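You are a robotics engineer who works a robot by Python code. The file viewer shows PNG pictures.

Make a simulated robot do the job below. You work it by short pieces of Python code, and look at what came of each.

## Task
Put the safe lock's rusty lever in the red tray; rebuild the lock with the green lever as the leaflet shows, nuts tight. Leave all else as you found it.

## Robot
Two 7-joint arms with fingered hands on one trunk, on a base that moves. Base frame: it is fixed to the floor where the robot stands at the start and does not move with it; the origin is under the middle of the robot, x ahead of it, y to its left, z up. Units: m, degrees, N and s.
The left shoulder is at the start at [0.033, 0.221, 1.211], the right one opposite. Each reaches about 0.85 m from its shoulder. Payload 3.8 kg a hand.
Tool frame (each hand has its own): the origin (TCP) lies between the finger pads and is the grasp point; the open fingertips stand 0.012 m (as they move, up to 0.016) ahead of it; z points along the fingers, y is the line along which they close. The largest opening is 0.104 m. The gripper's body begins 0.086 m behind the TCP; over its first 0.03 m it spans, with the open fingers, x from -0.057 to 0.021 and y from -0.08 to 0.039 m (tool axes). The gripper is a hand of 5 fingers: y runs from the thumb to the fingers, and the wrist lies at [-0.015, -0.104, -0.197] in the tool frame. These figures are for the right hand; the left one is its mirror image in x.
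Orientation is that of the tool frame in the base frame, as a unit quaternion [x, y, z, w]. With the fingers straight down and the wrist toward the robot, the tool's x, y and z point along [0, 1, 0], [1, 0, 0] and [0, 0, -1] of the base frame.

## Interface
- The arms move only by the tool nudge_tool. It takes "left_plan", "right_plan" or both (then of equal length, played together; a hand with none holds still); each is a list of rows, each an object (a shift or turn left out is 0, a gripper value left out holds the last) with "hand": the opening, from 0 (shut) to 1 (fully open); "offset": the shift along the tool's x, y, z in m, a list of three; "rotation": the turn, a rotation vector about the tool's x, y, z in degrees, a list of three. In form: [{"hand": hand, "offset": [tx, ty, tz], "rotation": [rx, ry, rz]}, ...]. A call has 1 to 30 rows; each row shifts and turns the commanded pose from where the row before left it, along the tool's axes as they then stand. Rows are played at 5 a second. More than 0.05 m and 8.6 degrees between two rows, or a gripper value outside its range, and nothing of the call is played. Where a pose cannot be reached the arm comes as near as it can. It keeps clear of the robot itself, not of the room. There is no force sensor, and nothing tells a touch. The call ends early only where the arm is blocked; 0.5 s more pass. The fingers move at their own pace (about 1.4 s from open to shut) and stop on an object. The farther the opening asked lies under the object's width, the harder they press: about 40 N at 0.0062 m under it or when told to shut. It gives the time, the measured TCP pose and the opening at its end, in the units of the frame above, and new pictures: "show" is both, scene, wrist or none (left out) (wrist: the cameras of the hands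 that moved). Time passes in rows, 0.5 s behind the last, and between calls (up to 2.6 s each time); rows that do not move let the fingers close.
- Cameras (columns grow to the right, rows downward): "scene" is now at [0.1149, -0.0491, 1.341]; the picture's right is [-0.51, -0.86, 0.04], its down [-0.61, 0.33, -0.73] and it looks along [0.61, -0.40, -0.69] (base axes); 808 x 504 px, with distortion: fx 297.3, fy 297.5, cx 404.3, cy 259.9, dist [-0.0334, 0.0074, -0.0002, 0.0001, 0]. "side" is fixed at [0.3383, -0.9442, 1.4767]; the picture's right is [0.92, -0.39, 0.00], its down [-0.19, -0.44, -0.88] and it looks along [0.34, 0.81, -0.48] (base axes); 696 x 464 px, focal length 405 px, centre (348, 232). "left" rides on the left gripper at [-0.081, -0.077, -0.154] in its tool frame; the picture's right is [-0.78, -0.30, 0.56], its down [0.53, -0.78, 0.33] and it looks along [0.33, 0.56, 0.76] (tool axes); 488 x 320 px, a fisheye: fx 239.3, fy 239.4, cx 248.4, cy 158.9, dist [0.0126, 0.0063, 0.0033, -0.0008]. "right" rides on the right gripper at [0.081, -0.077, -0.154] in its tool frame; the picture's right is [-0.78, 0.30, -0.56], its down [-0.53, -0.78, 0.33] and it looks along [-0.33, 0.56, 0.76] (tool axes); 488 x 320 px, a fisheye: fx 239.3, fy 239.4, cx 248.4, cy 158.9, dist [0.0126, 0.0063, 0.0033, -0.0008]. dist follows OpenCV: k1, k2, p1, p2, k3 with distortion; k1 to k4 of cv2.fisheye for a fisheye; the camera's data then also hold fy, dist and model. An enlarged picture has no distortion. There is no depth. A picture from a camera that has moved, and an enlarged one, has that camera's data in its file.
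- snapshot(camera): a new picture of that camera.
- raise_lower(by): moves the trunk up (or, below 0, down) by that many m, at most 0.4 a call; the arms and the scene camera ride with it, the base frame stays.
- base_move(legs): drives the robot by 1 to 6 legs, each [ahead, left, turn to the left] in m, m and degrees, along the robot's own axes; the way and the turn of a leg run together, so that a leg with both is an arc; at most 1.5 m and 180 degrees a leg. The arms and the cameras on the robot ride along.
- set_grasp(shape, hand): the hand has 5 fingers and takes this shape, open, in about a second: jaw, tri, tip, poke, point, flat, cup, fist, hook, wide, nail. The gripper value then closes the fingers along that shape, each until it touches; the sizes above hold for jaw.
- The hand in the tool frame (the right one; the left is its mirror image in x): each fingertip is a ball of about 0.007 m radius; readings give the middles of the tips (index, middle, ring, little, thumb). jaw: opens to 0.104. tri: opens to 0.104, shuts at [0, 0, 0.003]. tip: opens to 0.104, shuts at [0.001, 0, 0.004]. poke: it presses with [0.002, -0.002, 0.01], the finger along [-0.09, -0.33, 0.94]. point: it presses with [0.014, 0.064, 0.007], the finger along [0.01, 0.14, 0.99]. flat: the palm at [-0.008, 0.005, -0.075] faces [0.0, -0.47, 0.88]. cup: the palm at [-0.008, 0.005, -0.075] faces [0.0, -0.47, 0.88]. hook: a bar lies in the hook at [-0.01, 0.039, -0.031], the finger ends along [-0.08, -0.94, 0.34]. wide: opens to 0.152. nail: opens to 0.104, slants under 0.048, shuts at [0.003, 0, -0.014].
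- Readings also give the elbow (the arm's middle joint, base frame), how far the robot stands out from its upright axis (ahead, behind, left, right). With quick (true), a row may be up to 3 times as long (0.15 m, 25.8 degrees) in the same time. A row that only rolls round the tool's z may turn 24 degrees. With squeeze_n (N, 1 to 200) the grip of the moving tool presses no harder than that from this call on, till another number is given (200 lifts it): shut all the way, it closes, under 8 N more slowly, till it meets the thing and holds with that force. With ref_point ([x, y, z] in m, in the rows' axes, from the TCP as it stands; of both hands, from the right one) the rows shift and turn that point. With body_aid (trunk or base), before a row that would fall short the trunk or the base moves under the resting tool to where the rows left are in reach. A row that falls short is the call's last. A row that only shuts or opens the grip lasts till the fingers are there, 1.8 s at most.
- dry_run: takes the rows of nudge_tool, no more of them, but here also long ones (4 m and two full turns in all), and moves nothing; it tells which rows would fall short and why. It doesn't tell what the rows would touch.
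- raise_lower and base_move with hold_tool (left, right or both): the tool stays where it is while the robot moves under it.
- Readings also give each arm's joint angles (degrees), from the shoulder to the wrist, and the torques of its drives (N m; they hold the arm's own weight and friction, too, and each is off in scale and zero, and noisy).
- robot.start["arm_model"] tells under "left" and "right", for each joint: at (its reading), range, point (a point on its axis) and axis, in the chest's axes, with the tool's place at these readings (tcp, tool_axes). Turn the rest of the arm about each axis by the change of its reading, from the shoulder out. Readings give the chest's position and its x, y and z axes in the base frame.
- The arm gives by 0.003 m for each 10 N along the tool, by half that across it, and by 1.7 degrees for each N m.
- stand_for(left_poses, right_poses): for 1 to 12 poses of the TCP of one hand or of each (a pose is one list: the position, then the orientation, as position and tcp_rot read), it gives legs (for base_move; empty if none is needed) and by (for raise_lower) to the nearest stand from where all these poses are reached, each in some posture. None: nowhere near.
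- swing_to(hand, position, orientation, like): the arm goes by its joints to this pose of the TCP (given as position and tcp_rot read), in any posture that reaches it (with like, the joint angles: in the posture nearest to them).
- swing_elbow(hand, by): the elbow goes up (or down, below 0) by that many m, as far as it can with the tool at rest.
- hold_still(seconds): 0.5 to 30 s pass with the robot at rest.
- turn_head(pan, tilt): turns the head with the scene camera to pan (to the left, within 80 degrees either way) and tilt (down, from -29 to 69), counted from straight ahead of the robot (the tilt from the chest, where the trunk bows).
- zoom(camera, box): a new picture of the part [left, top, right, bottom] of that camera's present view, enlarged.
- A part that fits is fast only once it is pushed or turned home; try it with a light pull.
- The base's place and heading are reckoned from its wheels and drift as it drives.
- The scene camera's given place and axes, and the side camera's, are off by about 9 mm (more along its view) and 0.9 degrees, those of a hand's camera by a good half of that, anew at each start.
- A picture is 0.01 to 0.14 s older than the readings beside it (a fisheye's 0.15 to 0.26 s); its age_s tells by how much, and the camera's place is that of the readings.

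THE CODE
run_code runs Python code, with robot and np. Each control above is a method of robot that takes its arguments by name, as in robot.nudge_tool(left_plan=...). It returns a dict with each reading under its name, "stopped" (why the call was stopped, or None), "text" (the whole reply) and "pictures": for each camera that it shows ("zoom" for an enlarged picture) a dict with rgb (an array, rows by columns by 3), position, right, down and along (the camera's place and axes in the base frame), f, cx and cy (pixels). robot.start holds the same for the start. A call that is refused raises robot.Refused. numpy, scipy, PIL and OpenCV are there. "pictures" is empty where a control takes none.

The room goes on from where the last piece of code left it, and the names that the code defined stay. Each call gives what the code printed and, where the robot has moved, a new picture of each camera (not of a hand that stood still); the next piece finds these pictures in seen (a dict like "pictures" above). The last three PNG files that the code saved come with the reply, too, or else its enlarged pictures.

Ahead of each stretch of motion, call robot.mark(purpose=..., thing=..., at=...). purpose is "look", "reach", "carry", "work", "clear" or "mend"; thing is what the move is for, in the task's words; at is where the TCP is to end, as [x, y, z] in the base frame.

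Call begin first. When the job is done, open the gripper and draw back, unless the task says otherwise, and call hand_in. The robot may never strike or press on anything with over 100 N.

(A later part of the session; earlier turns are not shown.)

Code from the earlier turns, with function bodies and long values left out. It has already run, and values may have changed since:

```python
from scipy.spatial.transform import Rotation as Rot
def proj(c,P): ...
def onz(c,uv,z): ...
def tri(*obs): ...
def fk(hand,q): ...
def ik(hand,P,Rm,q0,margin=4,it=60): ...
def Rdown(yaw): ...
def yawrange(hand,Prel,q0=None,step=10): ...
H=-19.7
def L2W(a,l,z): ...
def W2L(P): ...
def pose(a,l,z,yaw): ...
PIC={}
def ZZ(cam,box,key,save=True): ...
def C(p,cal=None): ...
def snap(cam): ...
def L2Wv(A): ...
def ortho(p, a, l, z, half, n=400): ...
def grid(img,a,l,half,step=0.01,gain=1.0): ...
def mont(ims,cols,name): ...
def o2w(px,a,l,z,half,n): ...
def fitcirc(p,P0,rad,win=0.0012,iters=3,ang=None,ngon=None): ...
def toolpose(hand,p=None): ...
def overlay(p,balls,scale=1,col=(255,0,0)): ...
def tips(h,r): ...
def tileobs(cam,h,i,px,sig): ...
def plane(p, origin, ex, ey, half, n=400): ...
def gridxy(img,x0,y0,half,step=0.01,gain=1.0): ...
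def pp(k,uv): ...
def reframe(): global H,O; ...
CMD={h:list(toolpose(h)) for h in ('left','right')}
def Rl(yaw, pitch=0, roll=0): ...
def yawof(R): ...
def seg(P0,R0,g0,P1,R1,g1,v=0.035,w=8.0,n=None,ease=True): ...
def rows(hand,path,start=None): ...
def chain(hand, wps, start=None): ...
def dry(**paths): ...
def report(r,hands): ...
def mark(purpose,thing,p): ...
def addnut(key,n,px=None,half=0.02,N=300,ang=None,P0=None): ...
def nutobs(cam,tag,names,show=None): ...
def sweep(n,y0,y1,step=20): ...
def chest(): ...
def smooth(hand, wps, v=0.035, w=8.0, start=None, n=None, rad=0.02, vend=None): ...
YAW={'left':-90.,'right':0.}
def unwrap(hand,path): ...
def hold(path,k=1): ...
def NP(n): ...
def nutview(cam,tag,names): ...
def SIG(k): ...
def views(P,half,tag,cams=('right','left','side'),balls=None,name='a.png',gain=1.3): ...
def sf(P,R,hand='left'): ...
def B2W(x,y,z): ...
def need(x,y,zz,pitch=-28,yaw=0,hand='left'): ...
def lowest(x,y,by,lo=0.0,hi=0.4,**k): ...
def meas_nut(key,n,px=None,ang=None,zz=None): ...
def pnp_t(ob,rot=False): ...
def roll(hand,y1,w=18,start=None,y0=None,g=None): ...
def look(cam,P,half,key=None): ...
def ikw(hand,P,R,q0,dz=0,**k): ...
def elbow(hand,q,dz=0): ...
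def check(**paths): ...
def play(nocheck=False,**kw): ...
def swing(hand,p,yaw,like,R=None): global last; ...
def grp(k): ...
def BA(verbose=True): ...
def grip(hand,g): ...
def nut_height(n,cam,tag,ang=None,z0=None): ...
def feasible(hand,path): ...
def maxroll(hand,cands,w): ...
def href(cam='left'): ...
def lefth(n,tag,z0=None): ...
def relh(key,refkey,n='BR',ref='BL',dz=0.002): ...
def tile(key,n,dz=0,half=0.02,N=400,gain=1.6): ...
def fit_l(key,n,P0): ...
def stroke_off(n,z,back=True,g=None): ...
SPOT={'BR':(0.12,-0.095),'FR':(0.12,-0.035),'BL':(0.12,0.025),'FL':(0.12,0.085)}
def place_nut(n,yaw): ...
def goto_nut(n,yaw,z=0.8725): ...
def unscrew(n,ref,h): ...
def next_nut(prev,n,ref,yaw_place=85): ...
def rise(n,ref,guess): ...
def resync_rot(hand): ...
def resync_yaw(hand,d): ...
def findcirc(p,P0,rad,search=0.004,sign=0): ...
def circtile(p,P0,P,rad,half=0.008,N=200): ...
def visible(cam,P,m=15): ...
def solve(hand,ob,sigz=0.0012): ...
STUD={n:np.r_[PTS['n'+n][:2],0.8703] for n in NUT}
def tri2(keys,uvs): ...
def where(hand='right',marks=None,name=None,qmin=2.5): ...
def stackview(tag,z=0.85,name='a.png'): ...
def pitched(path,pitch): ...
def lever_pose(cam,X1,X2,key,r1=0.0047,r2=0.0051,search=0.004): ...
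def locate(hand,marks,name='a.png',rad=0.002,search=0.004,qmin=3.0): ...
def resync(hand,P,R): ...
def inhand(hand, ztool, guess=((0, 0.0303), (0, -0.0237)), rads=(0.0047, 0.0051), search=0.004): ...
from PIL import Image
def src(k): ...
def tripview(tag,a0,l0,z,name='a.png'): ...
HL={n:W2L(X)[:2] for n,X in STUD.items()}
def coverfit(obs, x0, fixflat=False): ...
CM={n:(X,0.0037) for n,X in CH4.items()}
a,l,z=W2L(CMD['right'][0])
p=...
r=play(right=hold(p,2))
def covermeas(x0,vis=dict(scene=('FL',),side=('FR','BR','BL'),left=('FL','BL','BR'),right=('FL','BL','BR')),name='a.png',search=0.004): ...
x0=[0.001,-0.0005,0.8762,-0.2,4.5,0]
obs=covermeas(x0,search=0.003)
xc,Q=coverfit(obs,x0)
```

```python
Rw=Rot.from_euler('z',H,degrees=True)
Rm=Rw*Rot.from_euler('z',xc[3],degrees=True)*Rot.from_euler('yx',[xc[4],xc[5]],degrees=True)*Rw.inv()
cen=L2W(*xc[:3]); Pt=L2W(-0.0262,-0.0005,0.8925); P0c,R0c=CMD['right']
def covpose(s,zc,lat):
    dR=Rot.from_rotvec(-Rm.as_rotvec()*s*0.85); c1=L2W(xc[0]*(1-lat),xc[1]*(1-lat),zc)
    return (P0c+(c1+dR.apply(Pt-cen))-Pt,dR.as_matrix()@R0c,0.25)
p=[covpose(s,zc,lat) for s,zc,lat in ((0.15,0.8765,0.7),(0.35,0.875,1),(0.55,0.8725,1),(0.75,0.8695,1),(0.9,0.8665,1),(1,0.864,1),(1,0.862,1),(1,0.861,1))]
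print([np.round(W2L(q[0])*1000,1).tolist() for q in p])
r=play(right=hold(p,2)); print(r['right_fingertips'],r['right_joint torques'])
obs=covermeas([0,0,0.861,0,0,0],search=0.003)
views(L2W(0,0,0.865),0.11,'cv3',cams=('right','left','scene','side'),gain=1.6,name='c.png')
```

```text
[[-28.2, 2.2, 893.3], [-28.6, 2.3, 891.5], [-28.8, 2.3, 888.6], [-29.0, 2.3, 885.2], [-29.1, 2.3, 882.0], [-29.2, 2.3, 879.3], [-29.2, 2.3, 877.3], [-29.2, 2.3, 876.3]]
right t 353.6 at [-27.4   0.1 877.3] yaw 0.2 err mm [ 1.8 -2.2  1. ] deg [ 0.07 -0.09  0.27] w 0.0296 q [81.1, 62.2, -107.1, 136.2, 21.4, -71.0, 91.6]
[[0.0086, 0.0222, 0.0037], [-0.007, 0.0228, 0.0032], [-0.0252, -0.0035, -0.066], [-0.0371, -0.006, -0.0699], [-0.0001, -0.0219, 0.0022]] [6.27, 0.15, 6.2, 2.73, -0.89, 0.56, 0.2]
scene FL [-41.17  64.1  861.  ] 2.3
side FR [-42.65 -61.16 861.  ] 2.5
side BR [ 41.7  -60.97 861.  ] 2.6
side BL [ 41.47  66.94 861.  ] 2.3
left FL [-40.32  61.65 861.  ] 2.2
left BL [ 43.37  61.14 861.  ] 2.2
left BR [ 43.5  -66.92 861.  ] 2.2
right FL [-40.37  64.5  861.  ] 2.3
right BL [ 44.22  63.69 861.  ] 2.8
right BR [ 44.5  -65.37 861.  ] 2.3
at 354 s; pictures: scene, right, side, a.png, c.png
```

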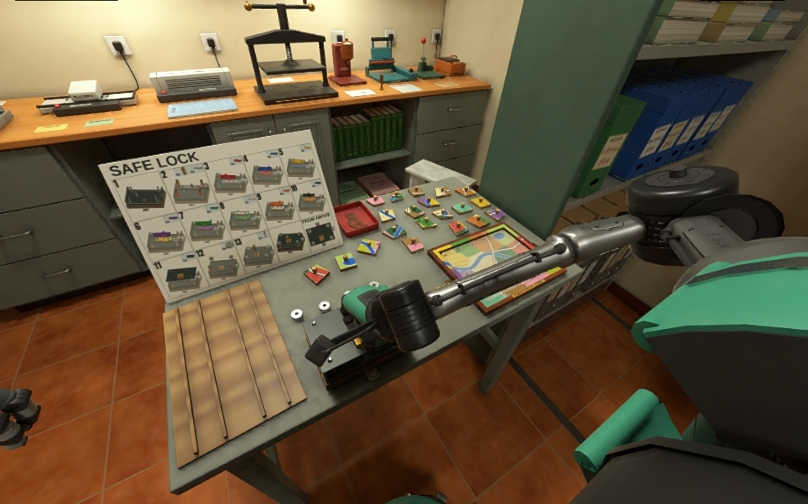

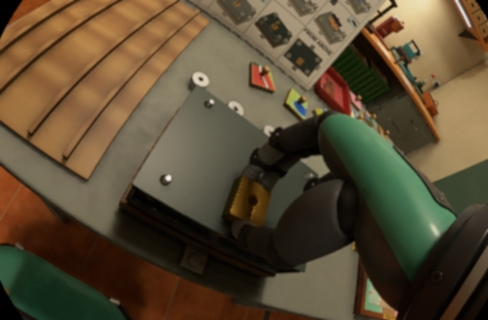

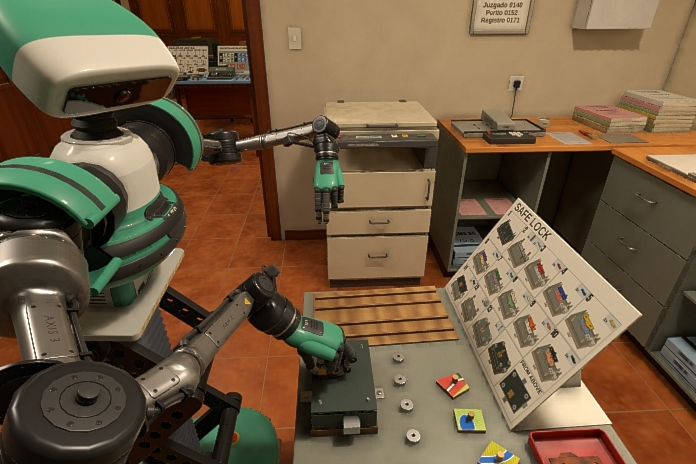

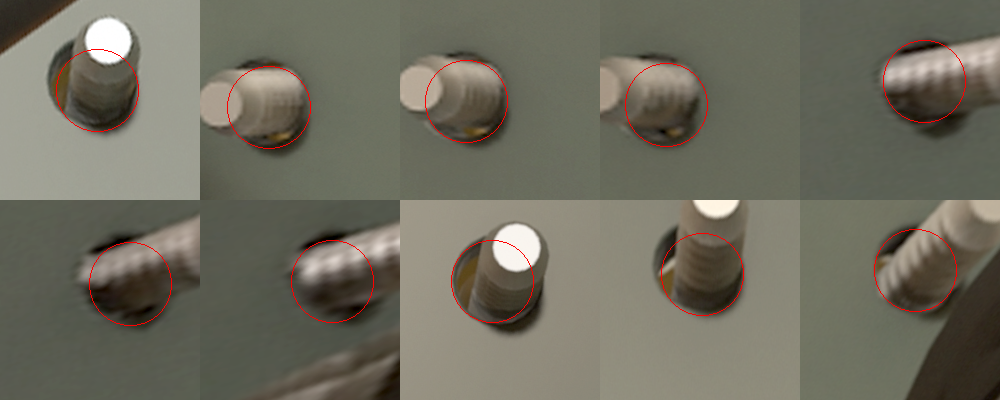

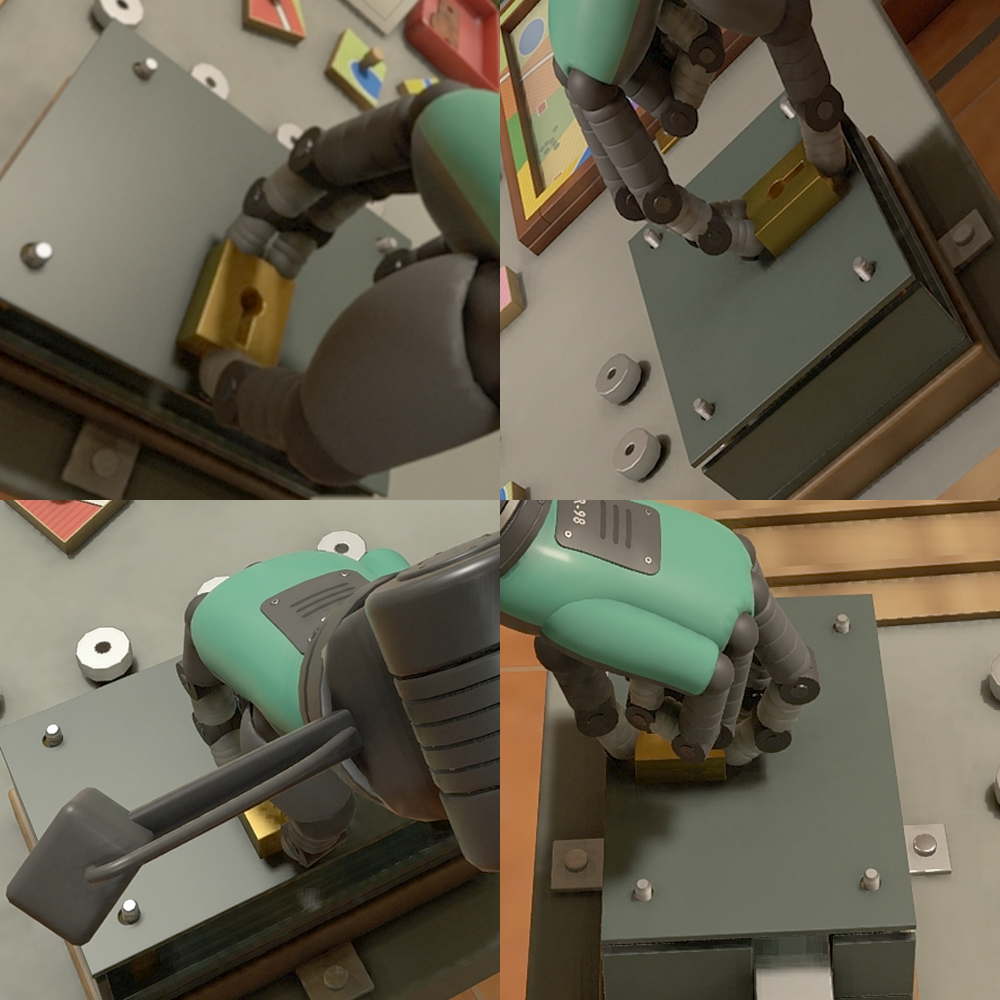

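```python
snap('side'); snap('scene'); ims=[]; NT={}
for n,(a,l) in SPOT.items():
    for cam in ('side','scene'):
        X=L2W(a,l,0.8125); p=look(cam,X,0.022,f'nt_{cam}_{n}'); Pp,q=findcirc(p,X,0.0035,0.006); ims.append(circtile(p,X,Pp,0.0035,half=0.018,N=250)); print(n,cam,np.round(W2L(Pp)*1000,1),round(q,1)); NT[n,cam]=(p,Pp)
mont(ims,4,'a.png')
```

```text
BR side [120.6 -98.3 812.5] 5.1
BR scene [120.4 -97.9 812.5] 4.4
FR side [120.6 -35.  812.5] 5.3
FR scene [122.1 -31.5 812.5] 2.5
BL side [117.5  24.7 812.5] 5.1
BL scene [117.5  25.2 812.5] 5.1
FL side [124.2  84.2 812.5] 4.8
FL scene [124.4  84.9 812.5] 5.4
at 354 s; pictures: a.png
```

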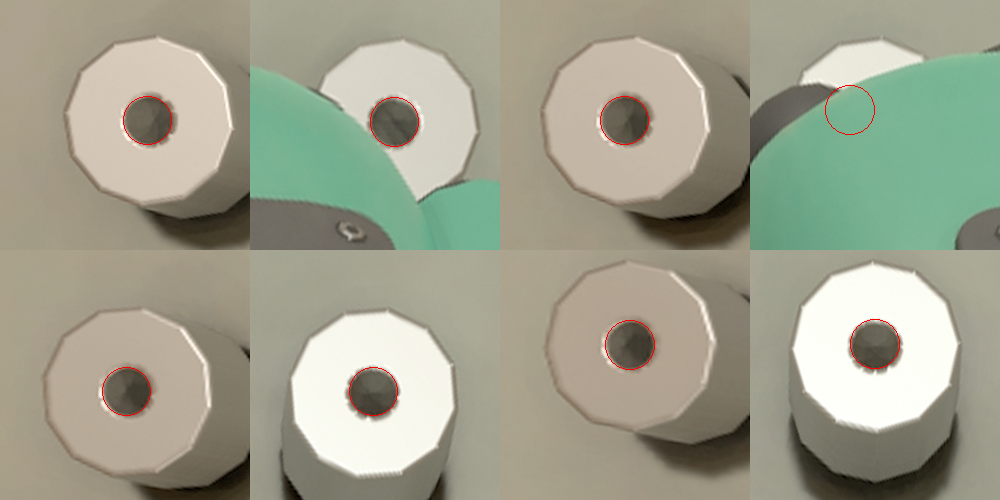

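```python
NPOS={'BR':(0.1206,-0.098),'FR':(0.1207,-0.0347),'BL':(0.1177,0.0251),'FL':(0.1244,0.0847)}
NM={n:(L2W(*NPOS[n],0.812),0.0035) for n in NPOS}
mark("clear","cover of the safe lock",(-0.029,0.002,0.9))
play(quiet=True,right=grip('right',0.46))
a,l,z=W2L(CMD['right'][0]); na,nl=NPOS['BR']
mark("reach","first nut",(na,nl,0.812))
R0_=CMD['right'][1]
p=smooth('right',[((a,l,0.905),5,None,0.015),((na-0.0005,nl+0.0025,0.90),85,0.36),((na-0.0005,nl+0.0025,0.83),100,0.36,0.025)])
# blend the small pitch out over the first rows
dRv=Rot.from_matrix(Rl(YAW['right']).T@R0_).as_rotvec()
p=[(P_,R_@Rot.from_rotvec(dRv*max(0,1-(i+1)/4)).as_matrix(),g_) for i,(P_,R_,g_) in enumerate(p)]
r=play(right=hold(p,2))
P,R,T,x=where(marks={**NM,**STUD},name='a.png',qmin=2.8); print(yawof(R))
snap('scene'); snap('left'); snap('side')
z1=look('scene',L2W(0,0,0.86),0.1,'covon'); z2=look('left',L2W(0,0.08,0.858),0.07,'covonl')
mont([gridxy(plane(z1,(-0.057,0,0.858),(0,-1,0),(0,0,1),0.09,1400),0,0.858,0.09,0.005,gain=1.9)[560:840]],1,'b.png')
Image.fromarray((255*(z1['rgb']/255.)**0.7).astype(np.uint8)).save('c.png')
```

```text
right t 359.3 at [120.2 -93.4 829.5] yaw 100.1 err mm [ 0.1  2.1 -0.5] deg [0.37 0.11 0.08] w 0.0353 q [78.0, 38.5, -95.0, 50.0, 129.1, -72.9, -100.6]
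BR [ 0.9 -0.7] 5.3; BL [ 0.8 -1.4] 3.5; 
data off by [-0.8  0.1  0.6] true [119.4 -93.4 830.1] true-cmd [-0.7  2.1  0.1] res [-0.07 -0.07  0.06  0.05]
tips [[106.3, -69.6, 826.2], [122.8, -64.9, 827.0], [124.2, -119.3, 827.1]]
100.07824750446719
at 359 s; pictures: scene, right, side, a.png, b.png, c.png
```

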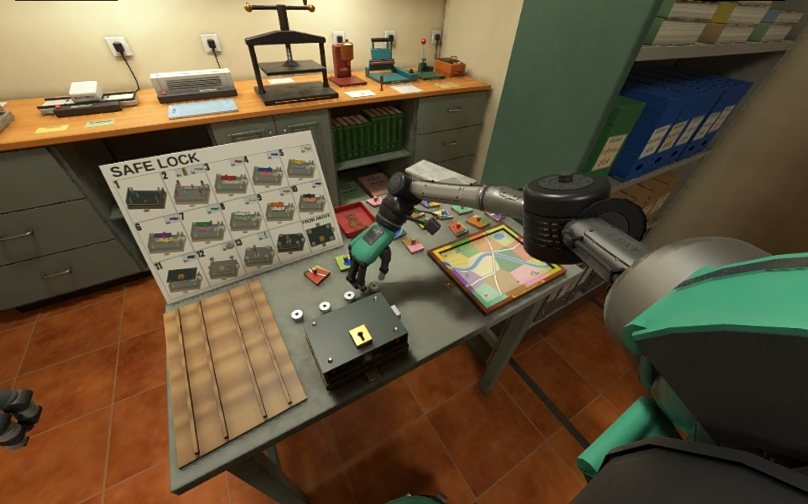

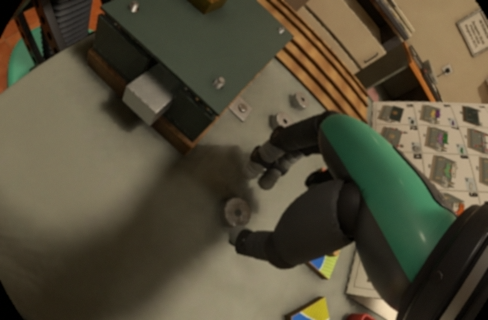

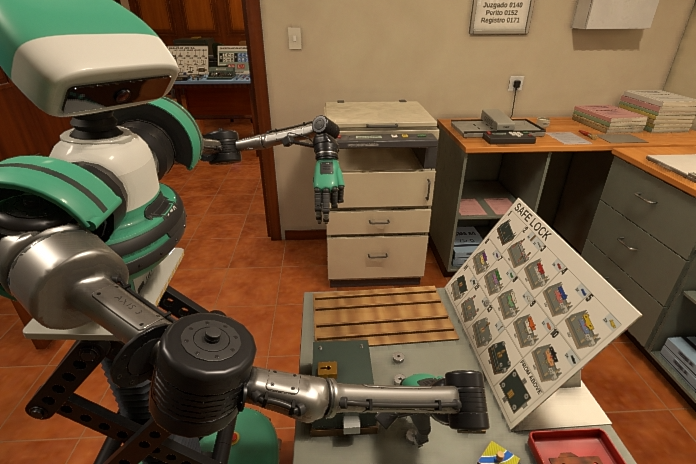

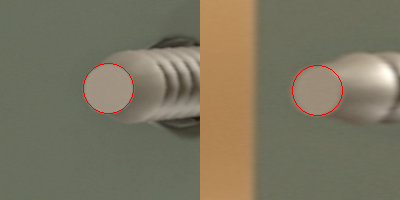

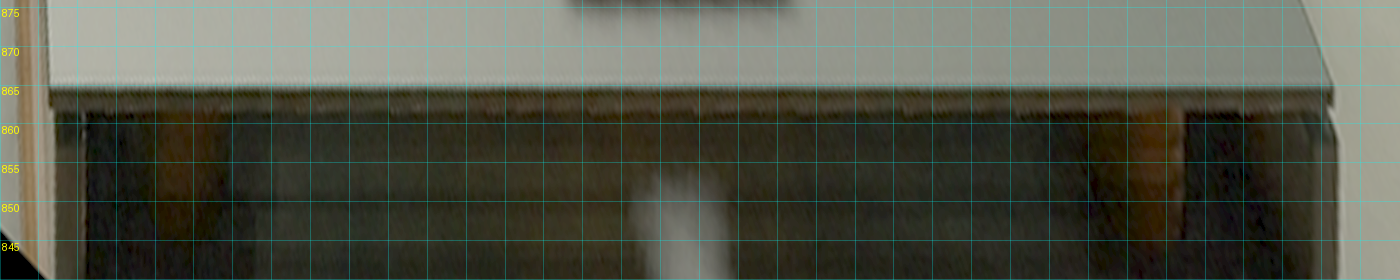

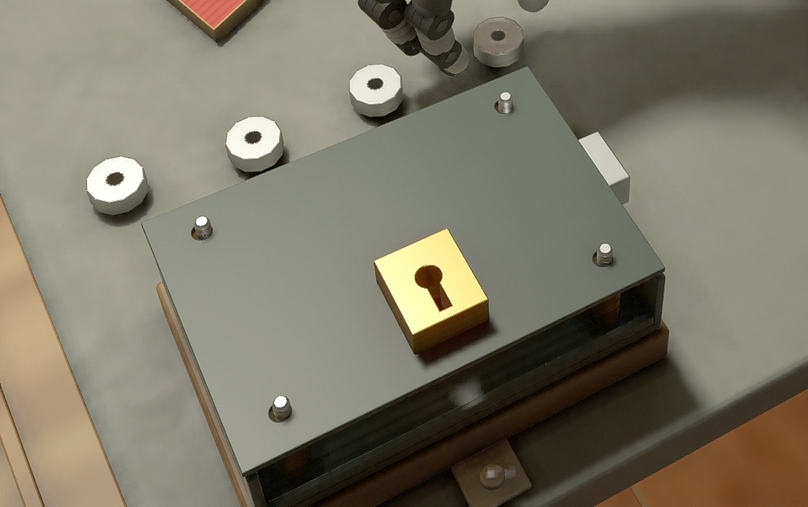

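```python
print([(k,round(v.get('t',-1))) for k,v in PIC.items() if v['cam'] in('scene','side') and v.get('t',-1)<260 and '_F' not in k and '_B' not in k])
```

```text
[('f1_scene', -1), ('f1_side', -1), ('s2', -1), ('d1', -1), ('tip1_side_left_0', -1), ('tip1_side_left_4', -1), ('tip1_scene_left_0', -1), ('tip1_scene_left_4', -1), ('tip1_scene_right_0', -1), ('tip1_scene_right_4', -1), ('key1_scene', -1), ('key1_side', -1), ('tip2_side', -1), ('tip2_scene', -1), ('keyheld0_side', -1), ('keyheld0_scene', -1), ('keyheld1_side', -1), ('keyheld1_scene', -1), ('key4_scene', -1), ('key4_side', -1), ('key5_scene', -1), ('key5_side', -1), ('key6_scene', -1), ('key6_side', -1), ('key7_scene', -1), ('key7_side', -1), ('tip6_side', -1), ('g7_side', -1), ('g8_scene', -1), ('green1_scene', -1), ('green1_side', -1), ('g9_side', 33), ('g10_scene', 34), ('g24_scene', 97), ('g25_side', 100), ('g34_scene', 145), ('g39_scene', 198), ('g40_scene', 251), ('room1', 258)]
at 359 s; pictures: none, as the robot has not moved
```

```python
ims=[]
for k in ('f1_scene','s2','covon'):
    ims.append(gridxy(plane(PIC[k],(-0.057,0,0.858),(0,-1,0),(0,0,1),0.09,1400),0,0.858,0.09,0.005,gain=1.9)[580:820])
mont(ims,1,'a.png')
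ims=[]
snap('left'); zl=look('left',L2W(0,0.082,0.858),0.07,'covonl')
ims.append(gridxy(plane(zl,(0,0.082,0.858),(-1,0,0),(0,0,1),0.07,1400),0,0.858,0.07,0.005,gain=1.9)[500:900])
snap('right'); zr=look('right',L2W(0,-0.082,0.858),0.07,'covonr')
ims.append(gridxy(plane(zr,(0,-0.082,0.858),(1,0,0),(0,0,1),0.07,1400),0,0.858,0.07,0.005,gain=1.9)[500:900])
mont(ims,1,'b.png')
Image.fromarray((255*(zl['rgb']/255.)**0.65).astype(np.uint8)).resize((900,900),Image.BICUBIC).save('c.png')
```

```text
at 359 s; pictures: a.png, b.png, c.png
```

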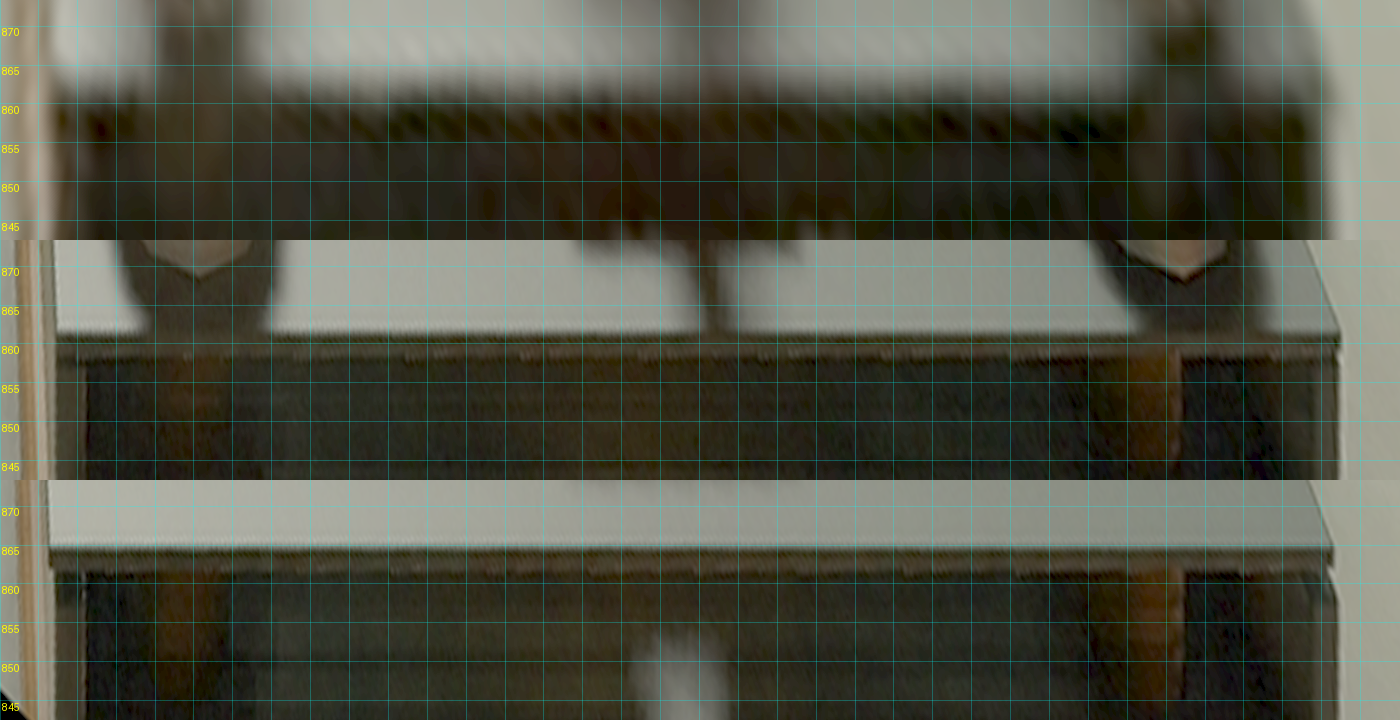

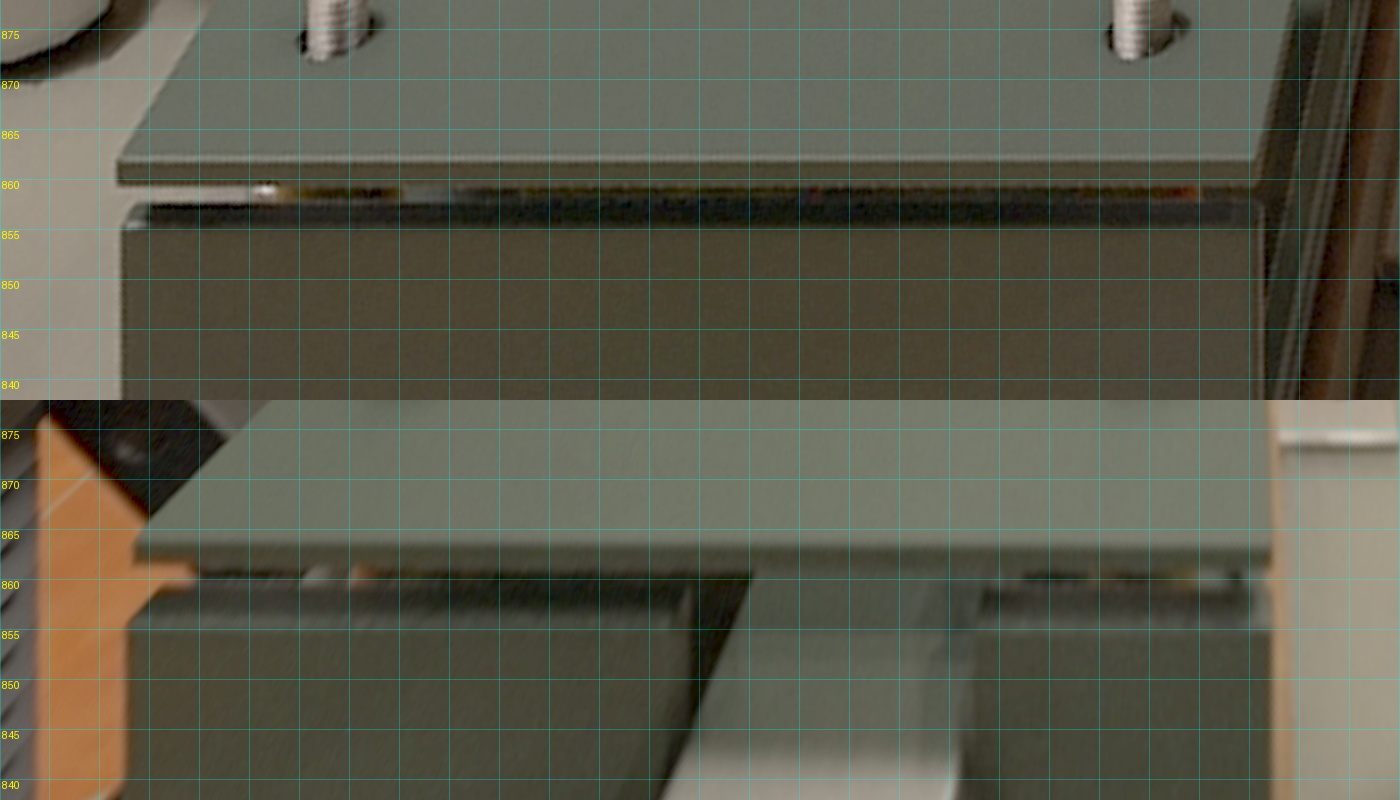

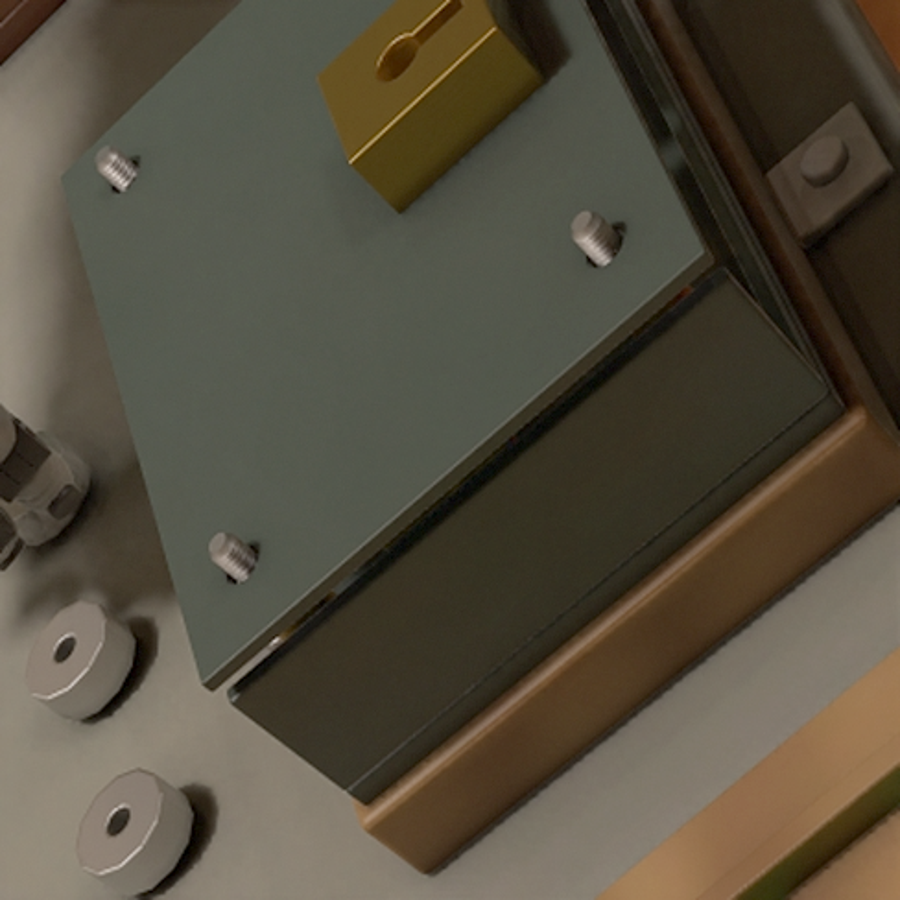

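```python
print([(k,round(v.get('t',-1))) for k,v in PIC.items() if 235<v.get('t',-1)<285])
ims=[]
for k in ('stack1_scene','tr5_scene'):
    ims.append(gridxy(plane(PIC[k],(-0.003,0.009,0.85),(0,-1,0),(0,0,1),0.055,1100),-0.009,0.85,0.055,0.005,gain=1.9)[380:760])
mont(ims,1,'a.png')
ims=[]
for k in ('c1_left','covonl'):
    ims.append(gridxy(plane(PIC[k],(0,0.082,0.858),(-1,0,0),(0,0,1),0.07,1400),0,0.858,0.07,0.005,gain=1.9)[500:900])
mont(ims,1,'b.png')
```

```text
[('g40_right', 251), ('g40_left', 251), ('g40_scene', 251), ('floor3', 258), ('room1', 258), ('right41_FL', 261), ('right41_BL', 261), ('right41_BR', 261), ('right41_FR', 261), ('right42_FL', 264), ('right42_BL', 264), ('right42_BR', 264), ('c1_right', 264), ('c1_left', 264), ('c1_side', 264), ('c2_right', 265), ('c2_left', 265), ('c2_side', 265), ('c3_right', 270), ('c3_scene', 270), ('open1', 270), ('open1l', 270), ('stack1_scene', 272), ('stack1_side', 272), ('stack1_left', 272), ('right43_FL', 275), ('right43_BL', 275), ('right43_FR', 275), ('right44_FL', 276), ('right44_BL', 276), ('right44_FR', 276), ('right45_FL', 278), ('right45_BL', 278), ('right45_FR', 278), ('s2_scene', 279), ('s2_right', 279), ('right46_FL', 282), ('right46_BL', 282), ('right46_FR', 282), ('right47_FL', 283), ('right47_BL', 283), ('right47_FR', 283), ('s3_scene', 283), ('s3_right', 283), ('green2_scene', 283), ('green2_side', 283), ('green2_left', 283), ('s4_scene', 284), ('s4_right', 284)]
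at 359 s; pictures: a.png, b.png
```

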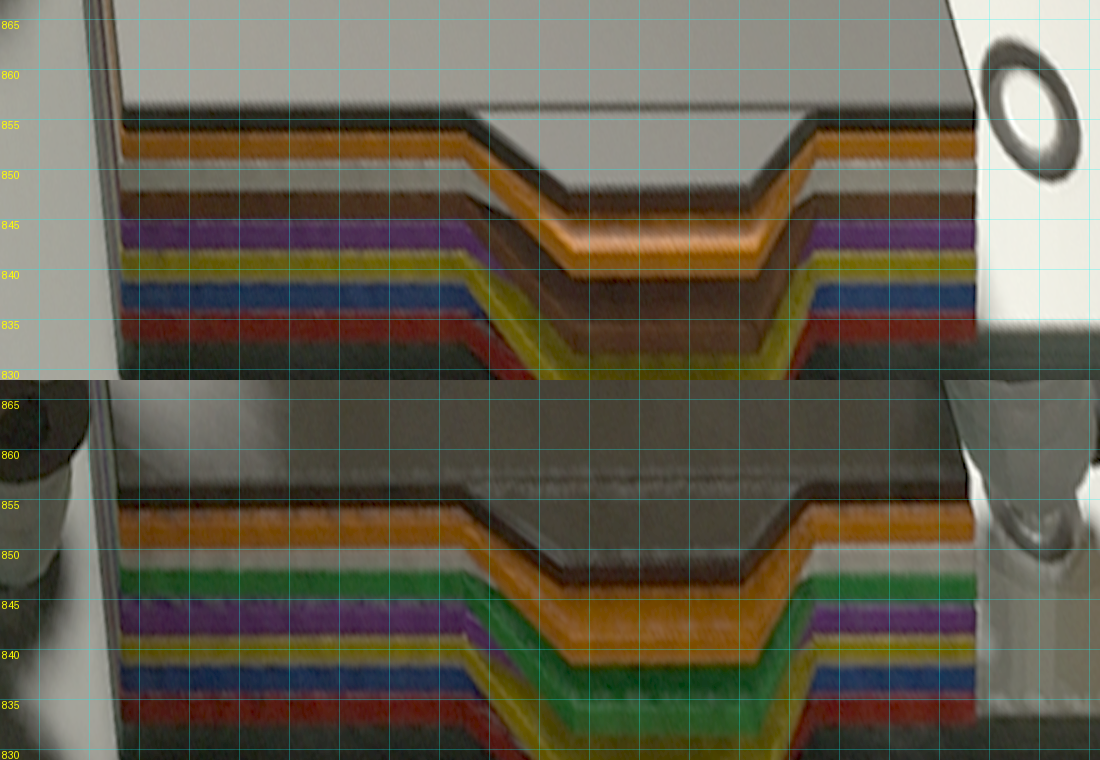

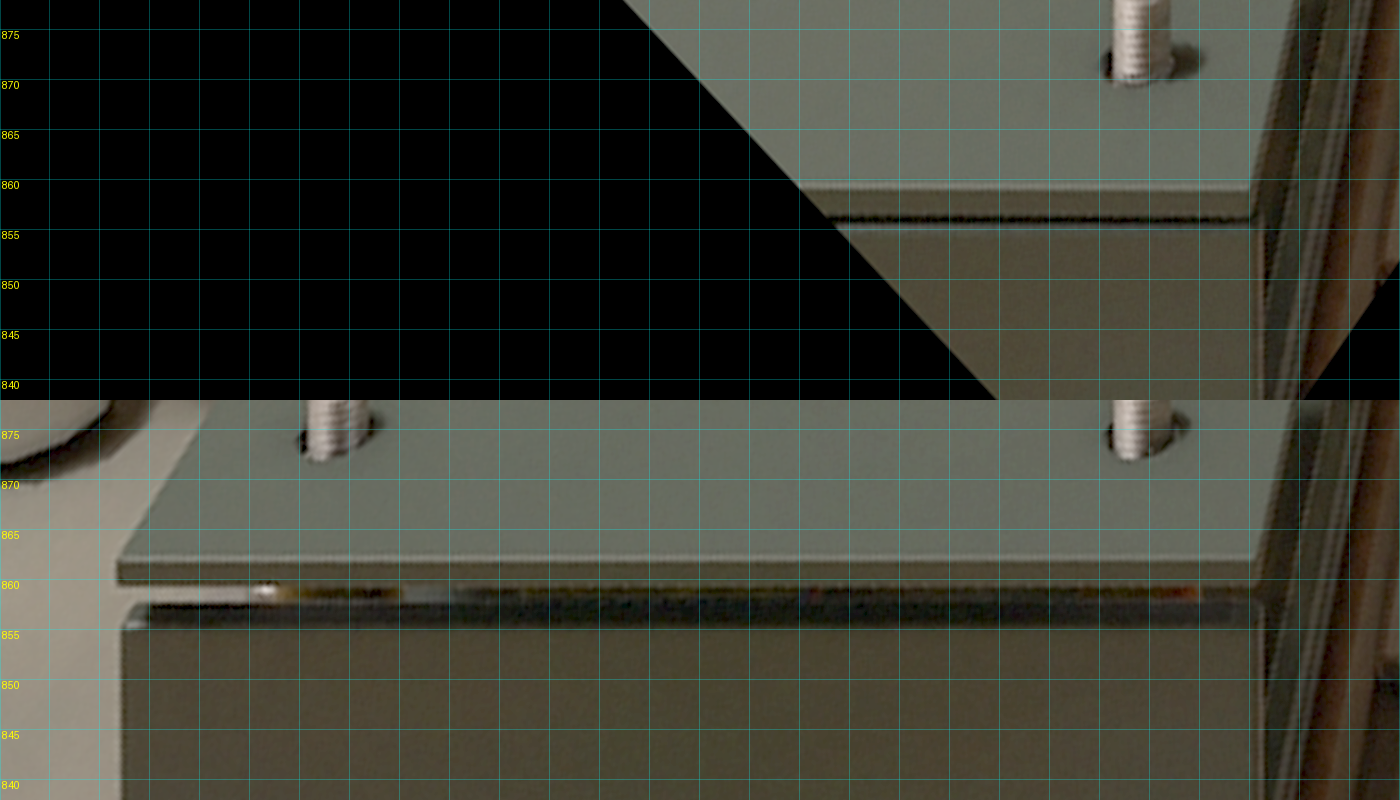

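```python
snap('scene'); snap('side'); ims=[]
for cam in ('scene','side'):
    p=look(cam,L2W(-0.0275,0,0.878),0.03,'blk_'+cam); ims.append(grid(ortho(p,-0.0275,0,0.878,0.022,700),-0.0275,0,0.022,0.002,gain=1.0))
mont(ims,2,'a.png')
ims=[]
for n in ('FL','BL','BR','FR'):
    a,l=HL[n]; p=look('scene',L2W(a,l,0.864),0.012); ims.append(grid(ortho(p,a,l,0.864,0.007,350),a,l,0.007,0.002,gain=1.5))
for n in ('FL','BL','BR','FR'):
    a,l=HL[n]; p=look('side',L2W(a,l,0.864),0.012); ims.append(grid(ortho(p,a,l,0.864,0.007,350),a,l,0.007,0.002,gain=1.5))
mont(ims,4,'b.png')
```

```text
at 359 s; pictures: a.png, b.png
```

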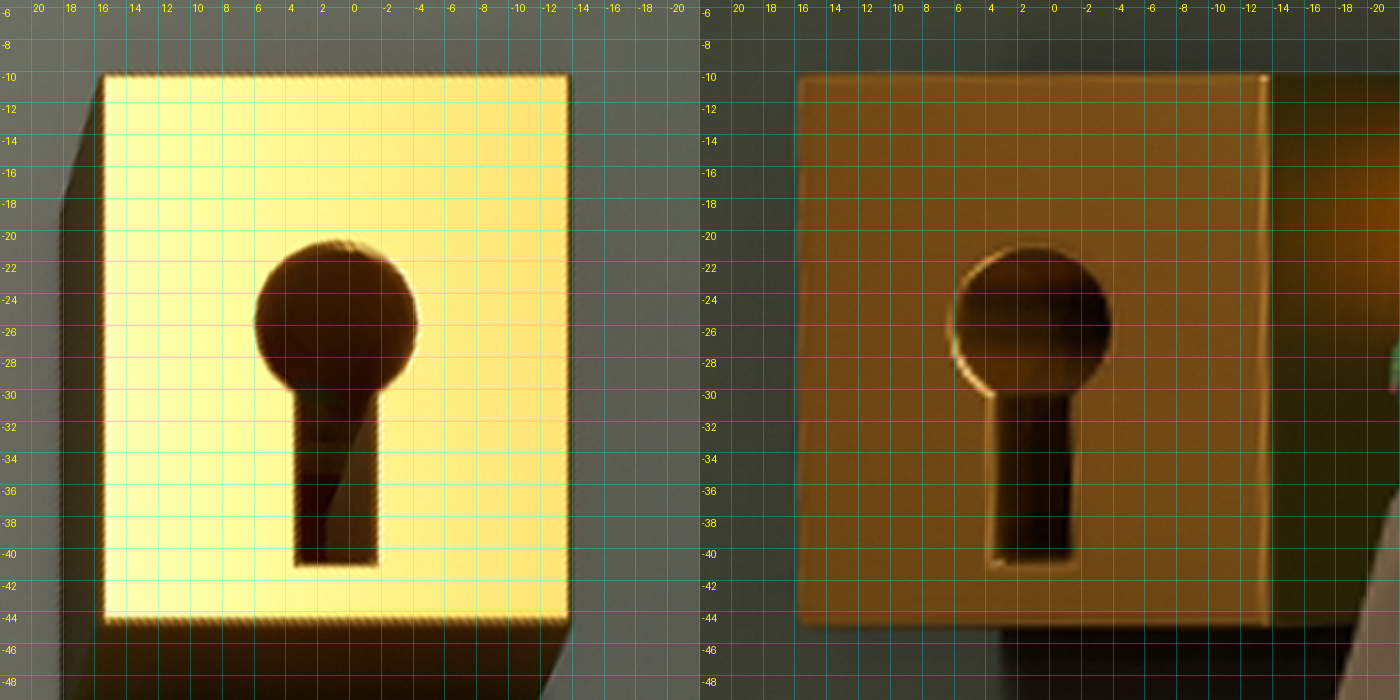

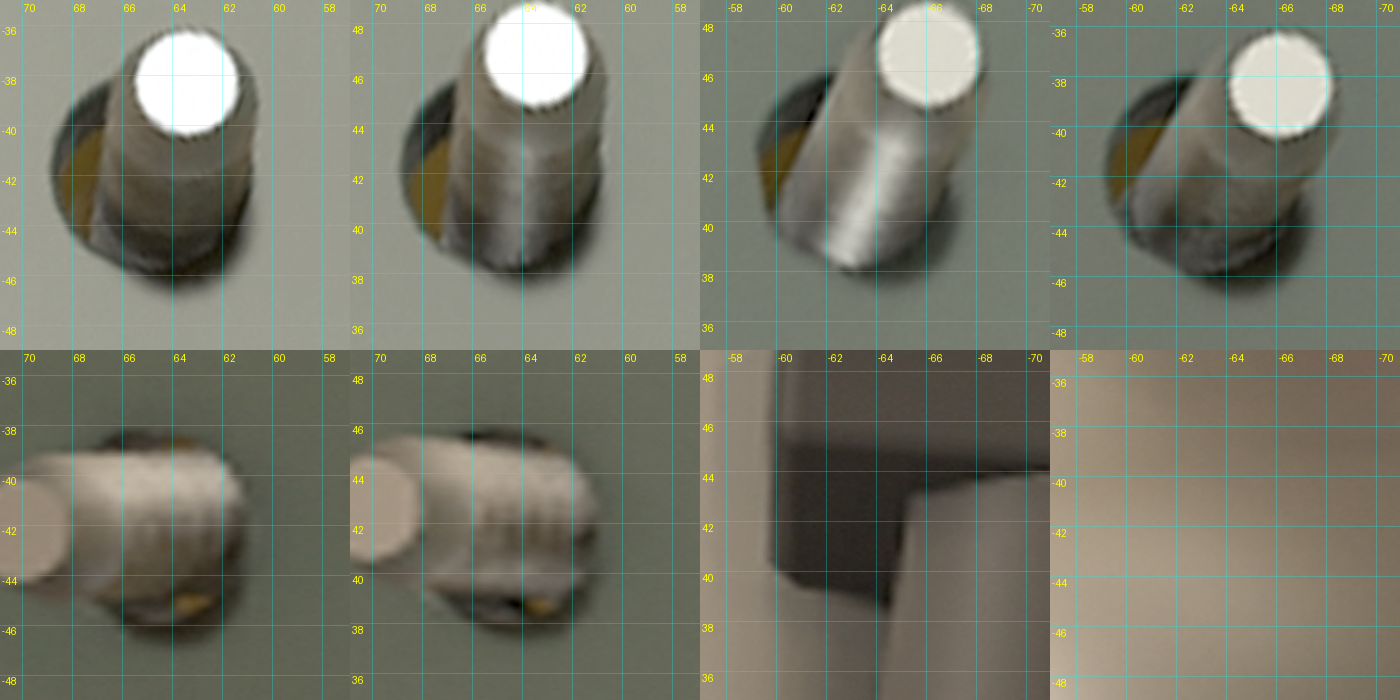

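```python
CMD['right'][0]=P.copy(); a,l,z=W2L(P)
mark("work","cover of the safe lock, pressed home",(0.018,-0.001,0.8695))
p=smooth('right',[((a,l,0.895),100,None,0.025),((0.018,0.001,0.897),100,None),((0.018,0.001,0.879),100,None,0.012),((0.018,0.001,0.8728),100,None,0.003)])
p+=chain('right',[dict(p=(0.018,-0.0012,0.8718),n=3),dict(p=(0.018,-0.0012,0.8697),n=2)],start=p[-1][:2])
r=play(right=hold(p,1)); print(r['right_fingertips'],r['right_joint torques'])
def covercheck(tag):
    snap('scene'); snap('left')
    z1=look('scene',L2W(0,0,0.86),0.1,'cov_'+tag); zl=look('left',L2W(0,0.082,0.858),0.07,'covl_'+tag)
    mont([gridxy(plane(z1,(-0.057,0,0.858),(0,-1,0),(0,0,1),0.09,1400),0,0.858,0.09,0.005,gain=1.9)[560:840],gridxy(plane(zl,(0,0.082,0.858),(-1,0,0),(0,0,1),0.07,1400),0,0.858,0.07,0.005,gain=1.9)[560:840]],1,'b.png')
covercheck('p1')
P,R,T,x=where(name='a.png')
```

```text
right t 363.3 at [ 20.4  -3.1 876.1] yaw 100.0 err mm [ 2.4 -1.9  6.4] deg [ 0.2  -0.24 -0.01] w 0.0354 q [84.9, 54.2, -100.2, 94.6, 120.3, -56.7, -74.4]
[[0.0088, 0.0257, 0.0041], [-0.0098, 0.0264, 0.0042], [-0.0246, -0.0062, -0.0555], [-0.0358, -0.0077, -0.062], [0.0013, -0.0249, 0.0026]] [5.35, -0.09, 2.44, -0.13, -0.87, 0.21, -0.03]
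FL [ 2.8 -0.3] 4.8; BL [ 2.5 -0.5] 3.1; BR [2.9 0. ] 4.7; FR [ 3.  -0.1] 2.4; 
data off by [-2.8  0.1  0.2] true [ 17.6  -3.  876.3] true-cmd [-0.4 -1.8  6.6] res [ 0.03  0.02  0.17 -0.   -0.31 -0.03]
tips [[4.5, 20.8, 872.3], [22.7, 24.7, 872.3], [20.6, -27.7, 873.6]]
at 363 s; pictures: scene, right, side, b.png, a.png
```

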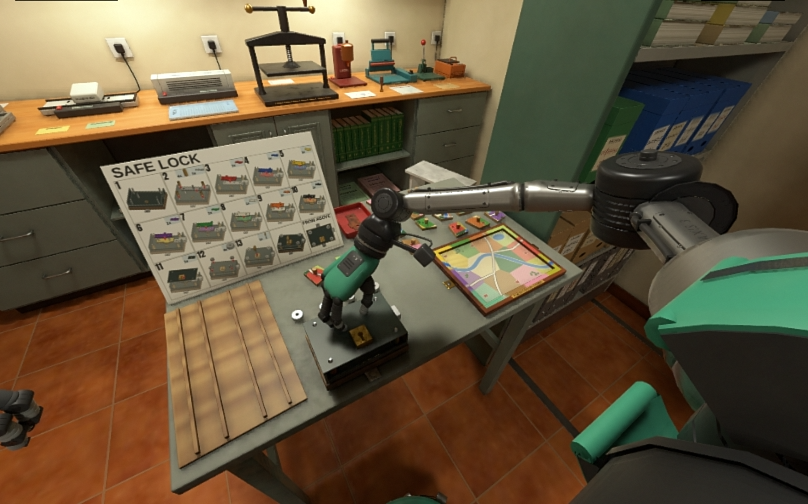

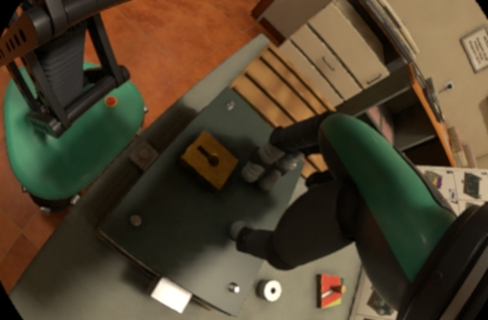

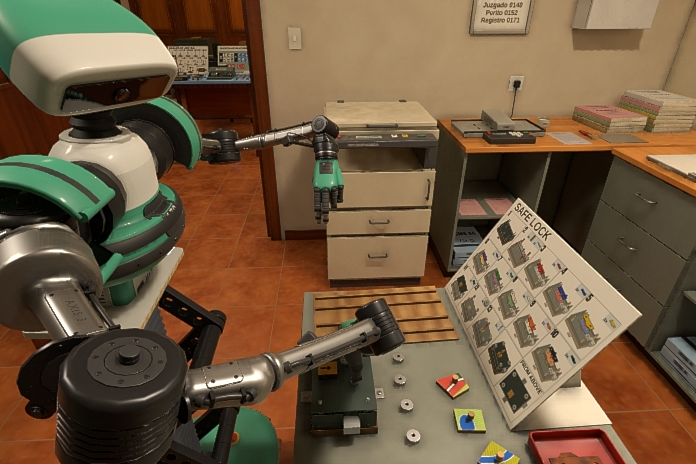

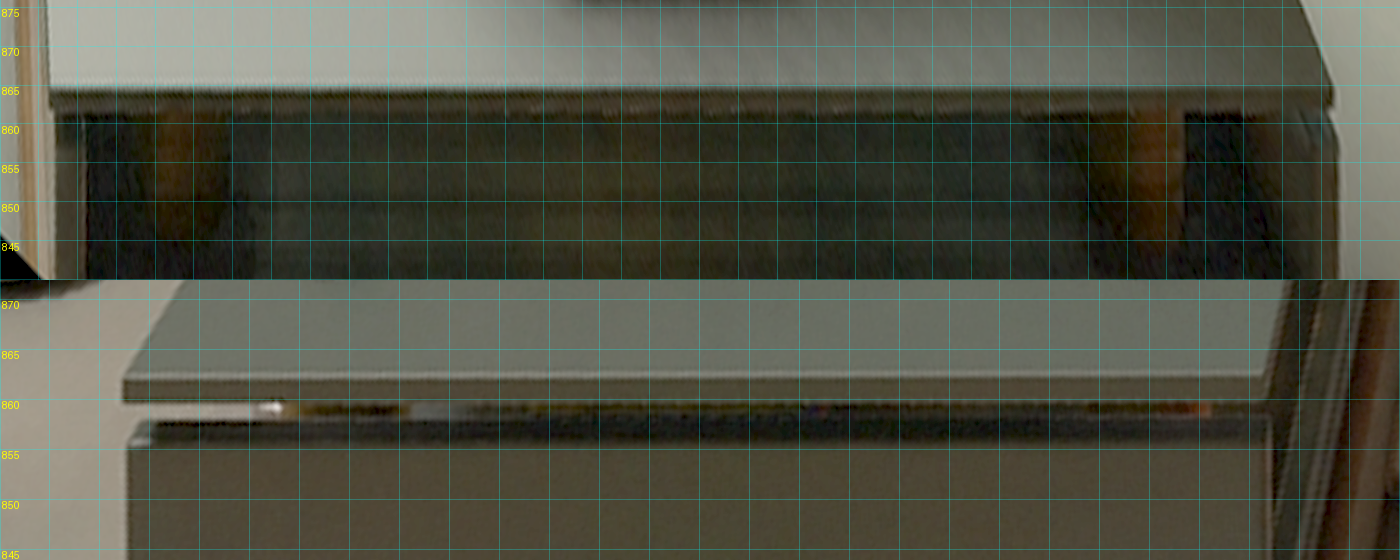

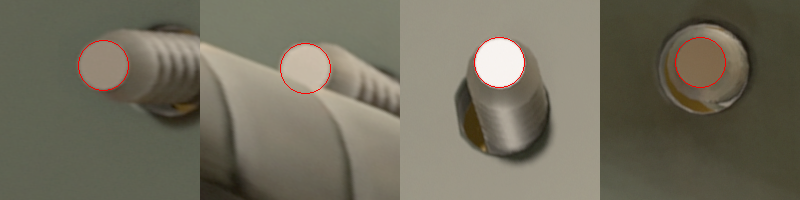

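```python
p=chain('right',[dict(d=(0,-0.001,0.003),n=1),dict(d=(0,-0.003,0),n=3)])
r=play(right=hold(p,1)); print(r['right_fingertips'],r['right_joint torques'])
covercheck('p2')
P,R,T,x=where(name='a.png')
```

```text
right t 364.8 at [ 19.   -7.  876.2] yaw 100.0 err mm [ 1.  -1.8  3.5] deg [-0.13 -0.16 -0.04] w 0.0389 q [85.0, 54.6, -100.2, 94.9, 120.0, -57.0, -74.4]
[[0.0095, 0.0237, 0.0043], [-0.0092, 0.0263, 0.0035], [-0.0246, -0.0062, -0.0555], [-0.0358, -0.0077, -0.062], [-0.001, -0.0287, 0.0029]] [7.24, 1.13, 4.0, -0.06, -0.27, 0.04, 0.04]
FL [ 1.6 -2.5] 6.3; BL [ 0.8 -2.9] 2.1; BR [ 1.2 -1.7] 5.9; FR [ 1.6 -1.7] 2.5; 
data off by [-1.7  1.6  0.9] true [ 17.3  -5.5 877.1] true-cmd [-0.7 -0.3  4.4] res [ 0.07 -0.02 -0.06  0.  ]
tips [[3.8, 16.2, 872.7], [21.8, 22.0, 873.6], [23.2, -33.6, 874.3]]
at 365 s; pictures: scene, right, side, b.png, a.png
```

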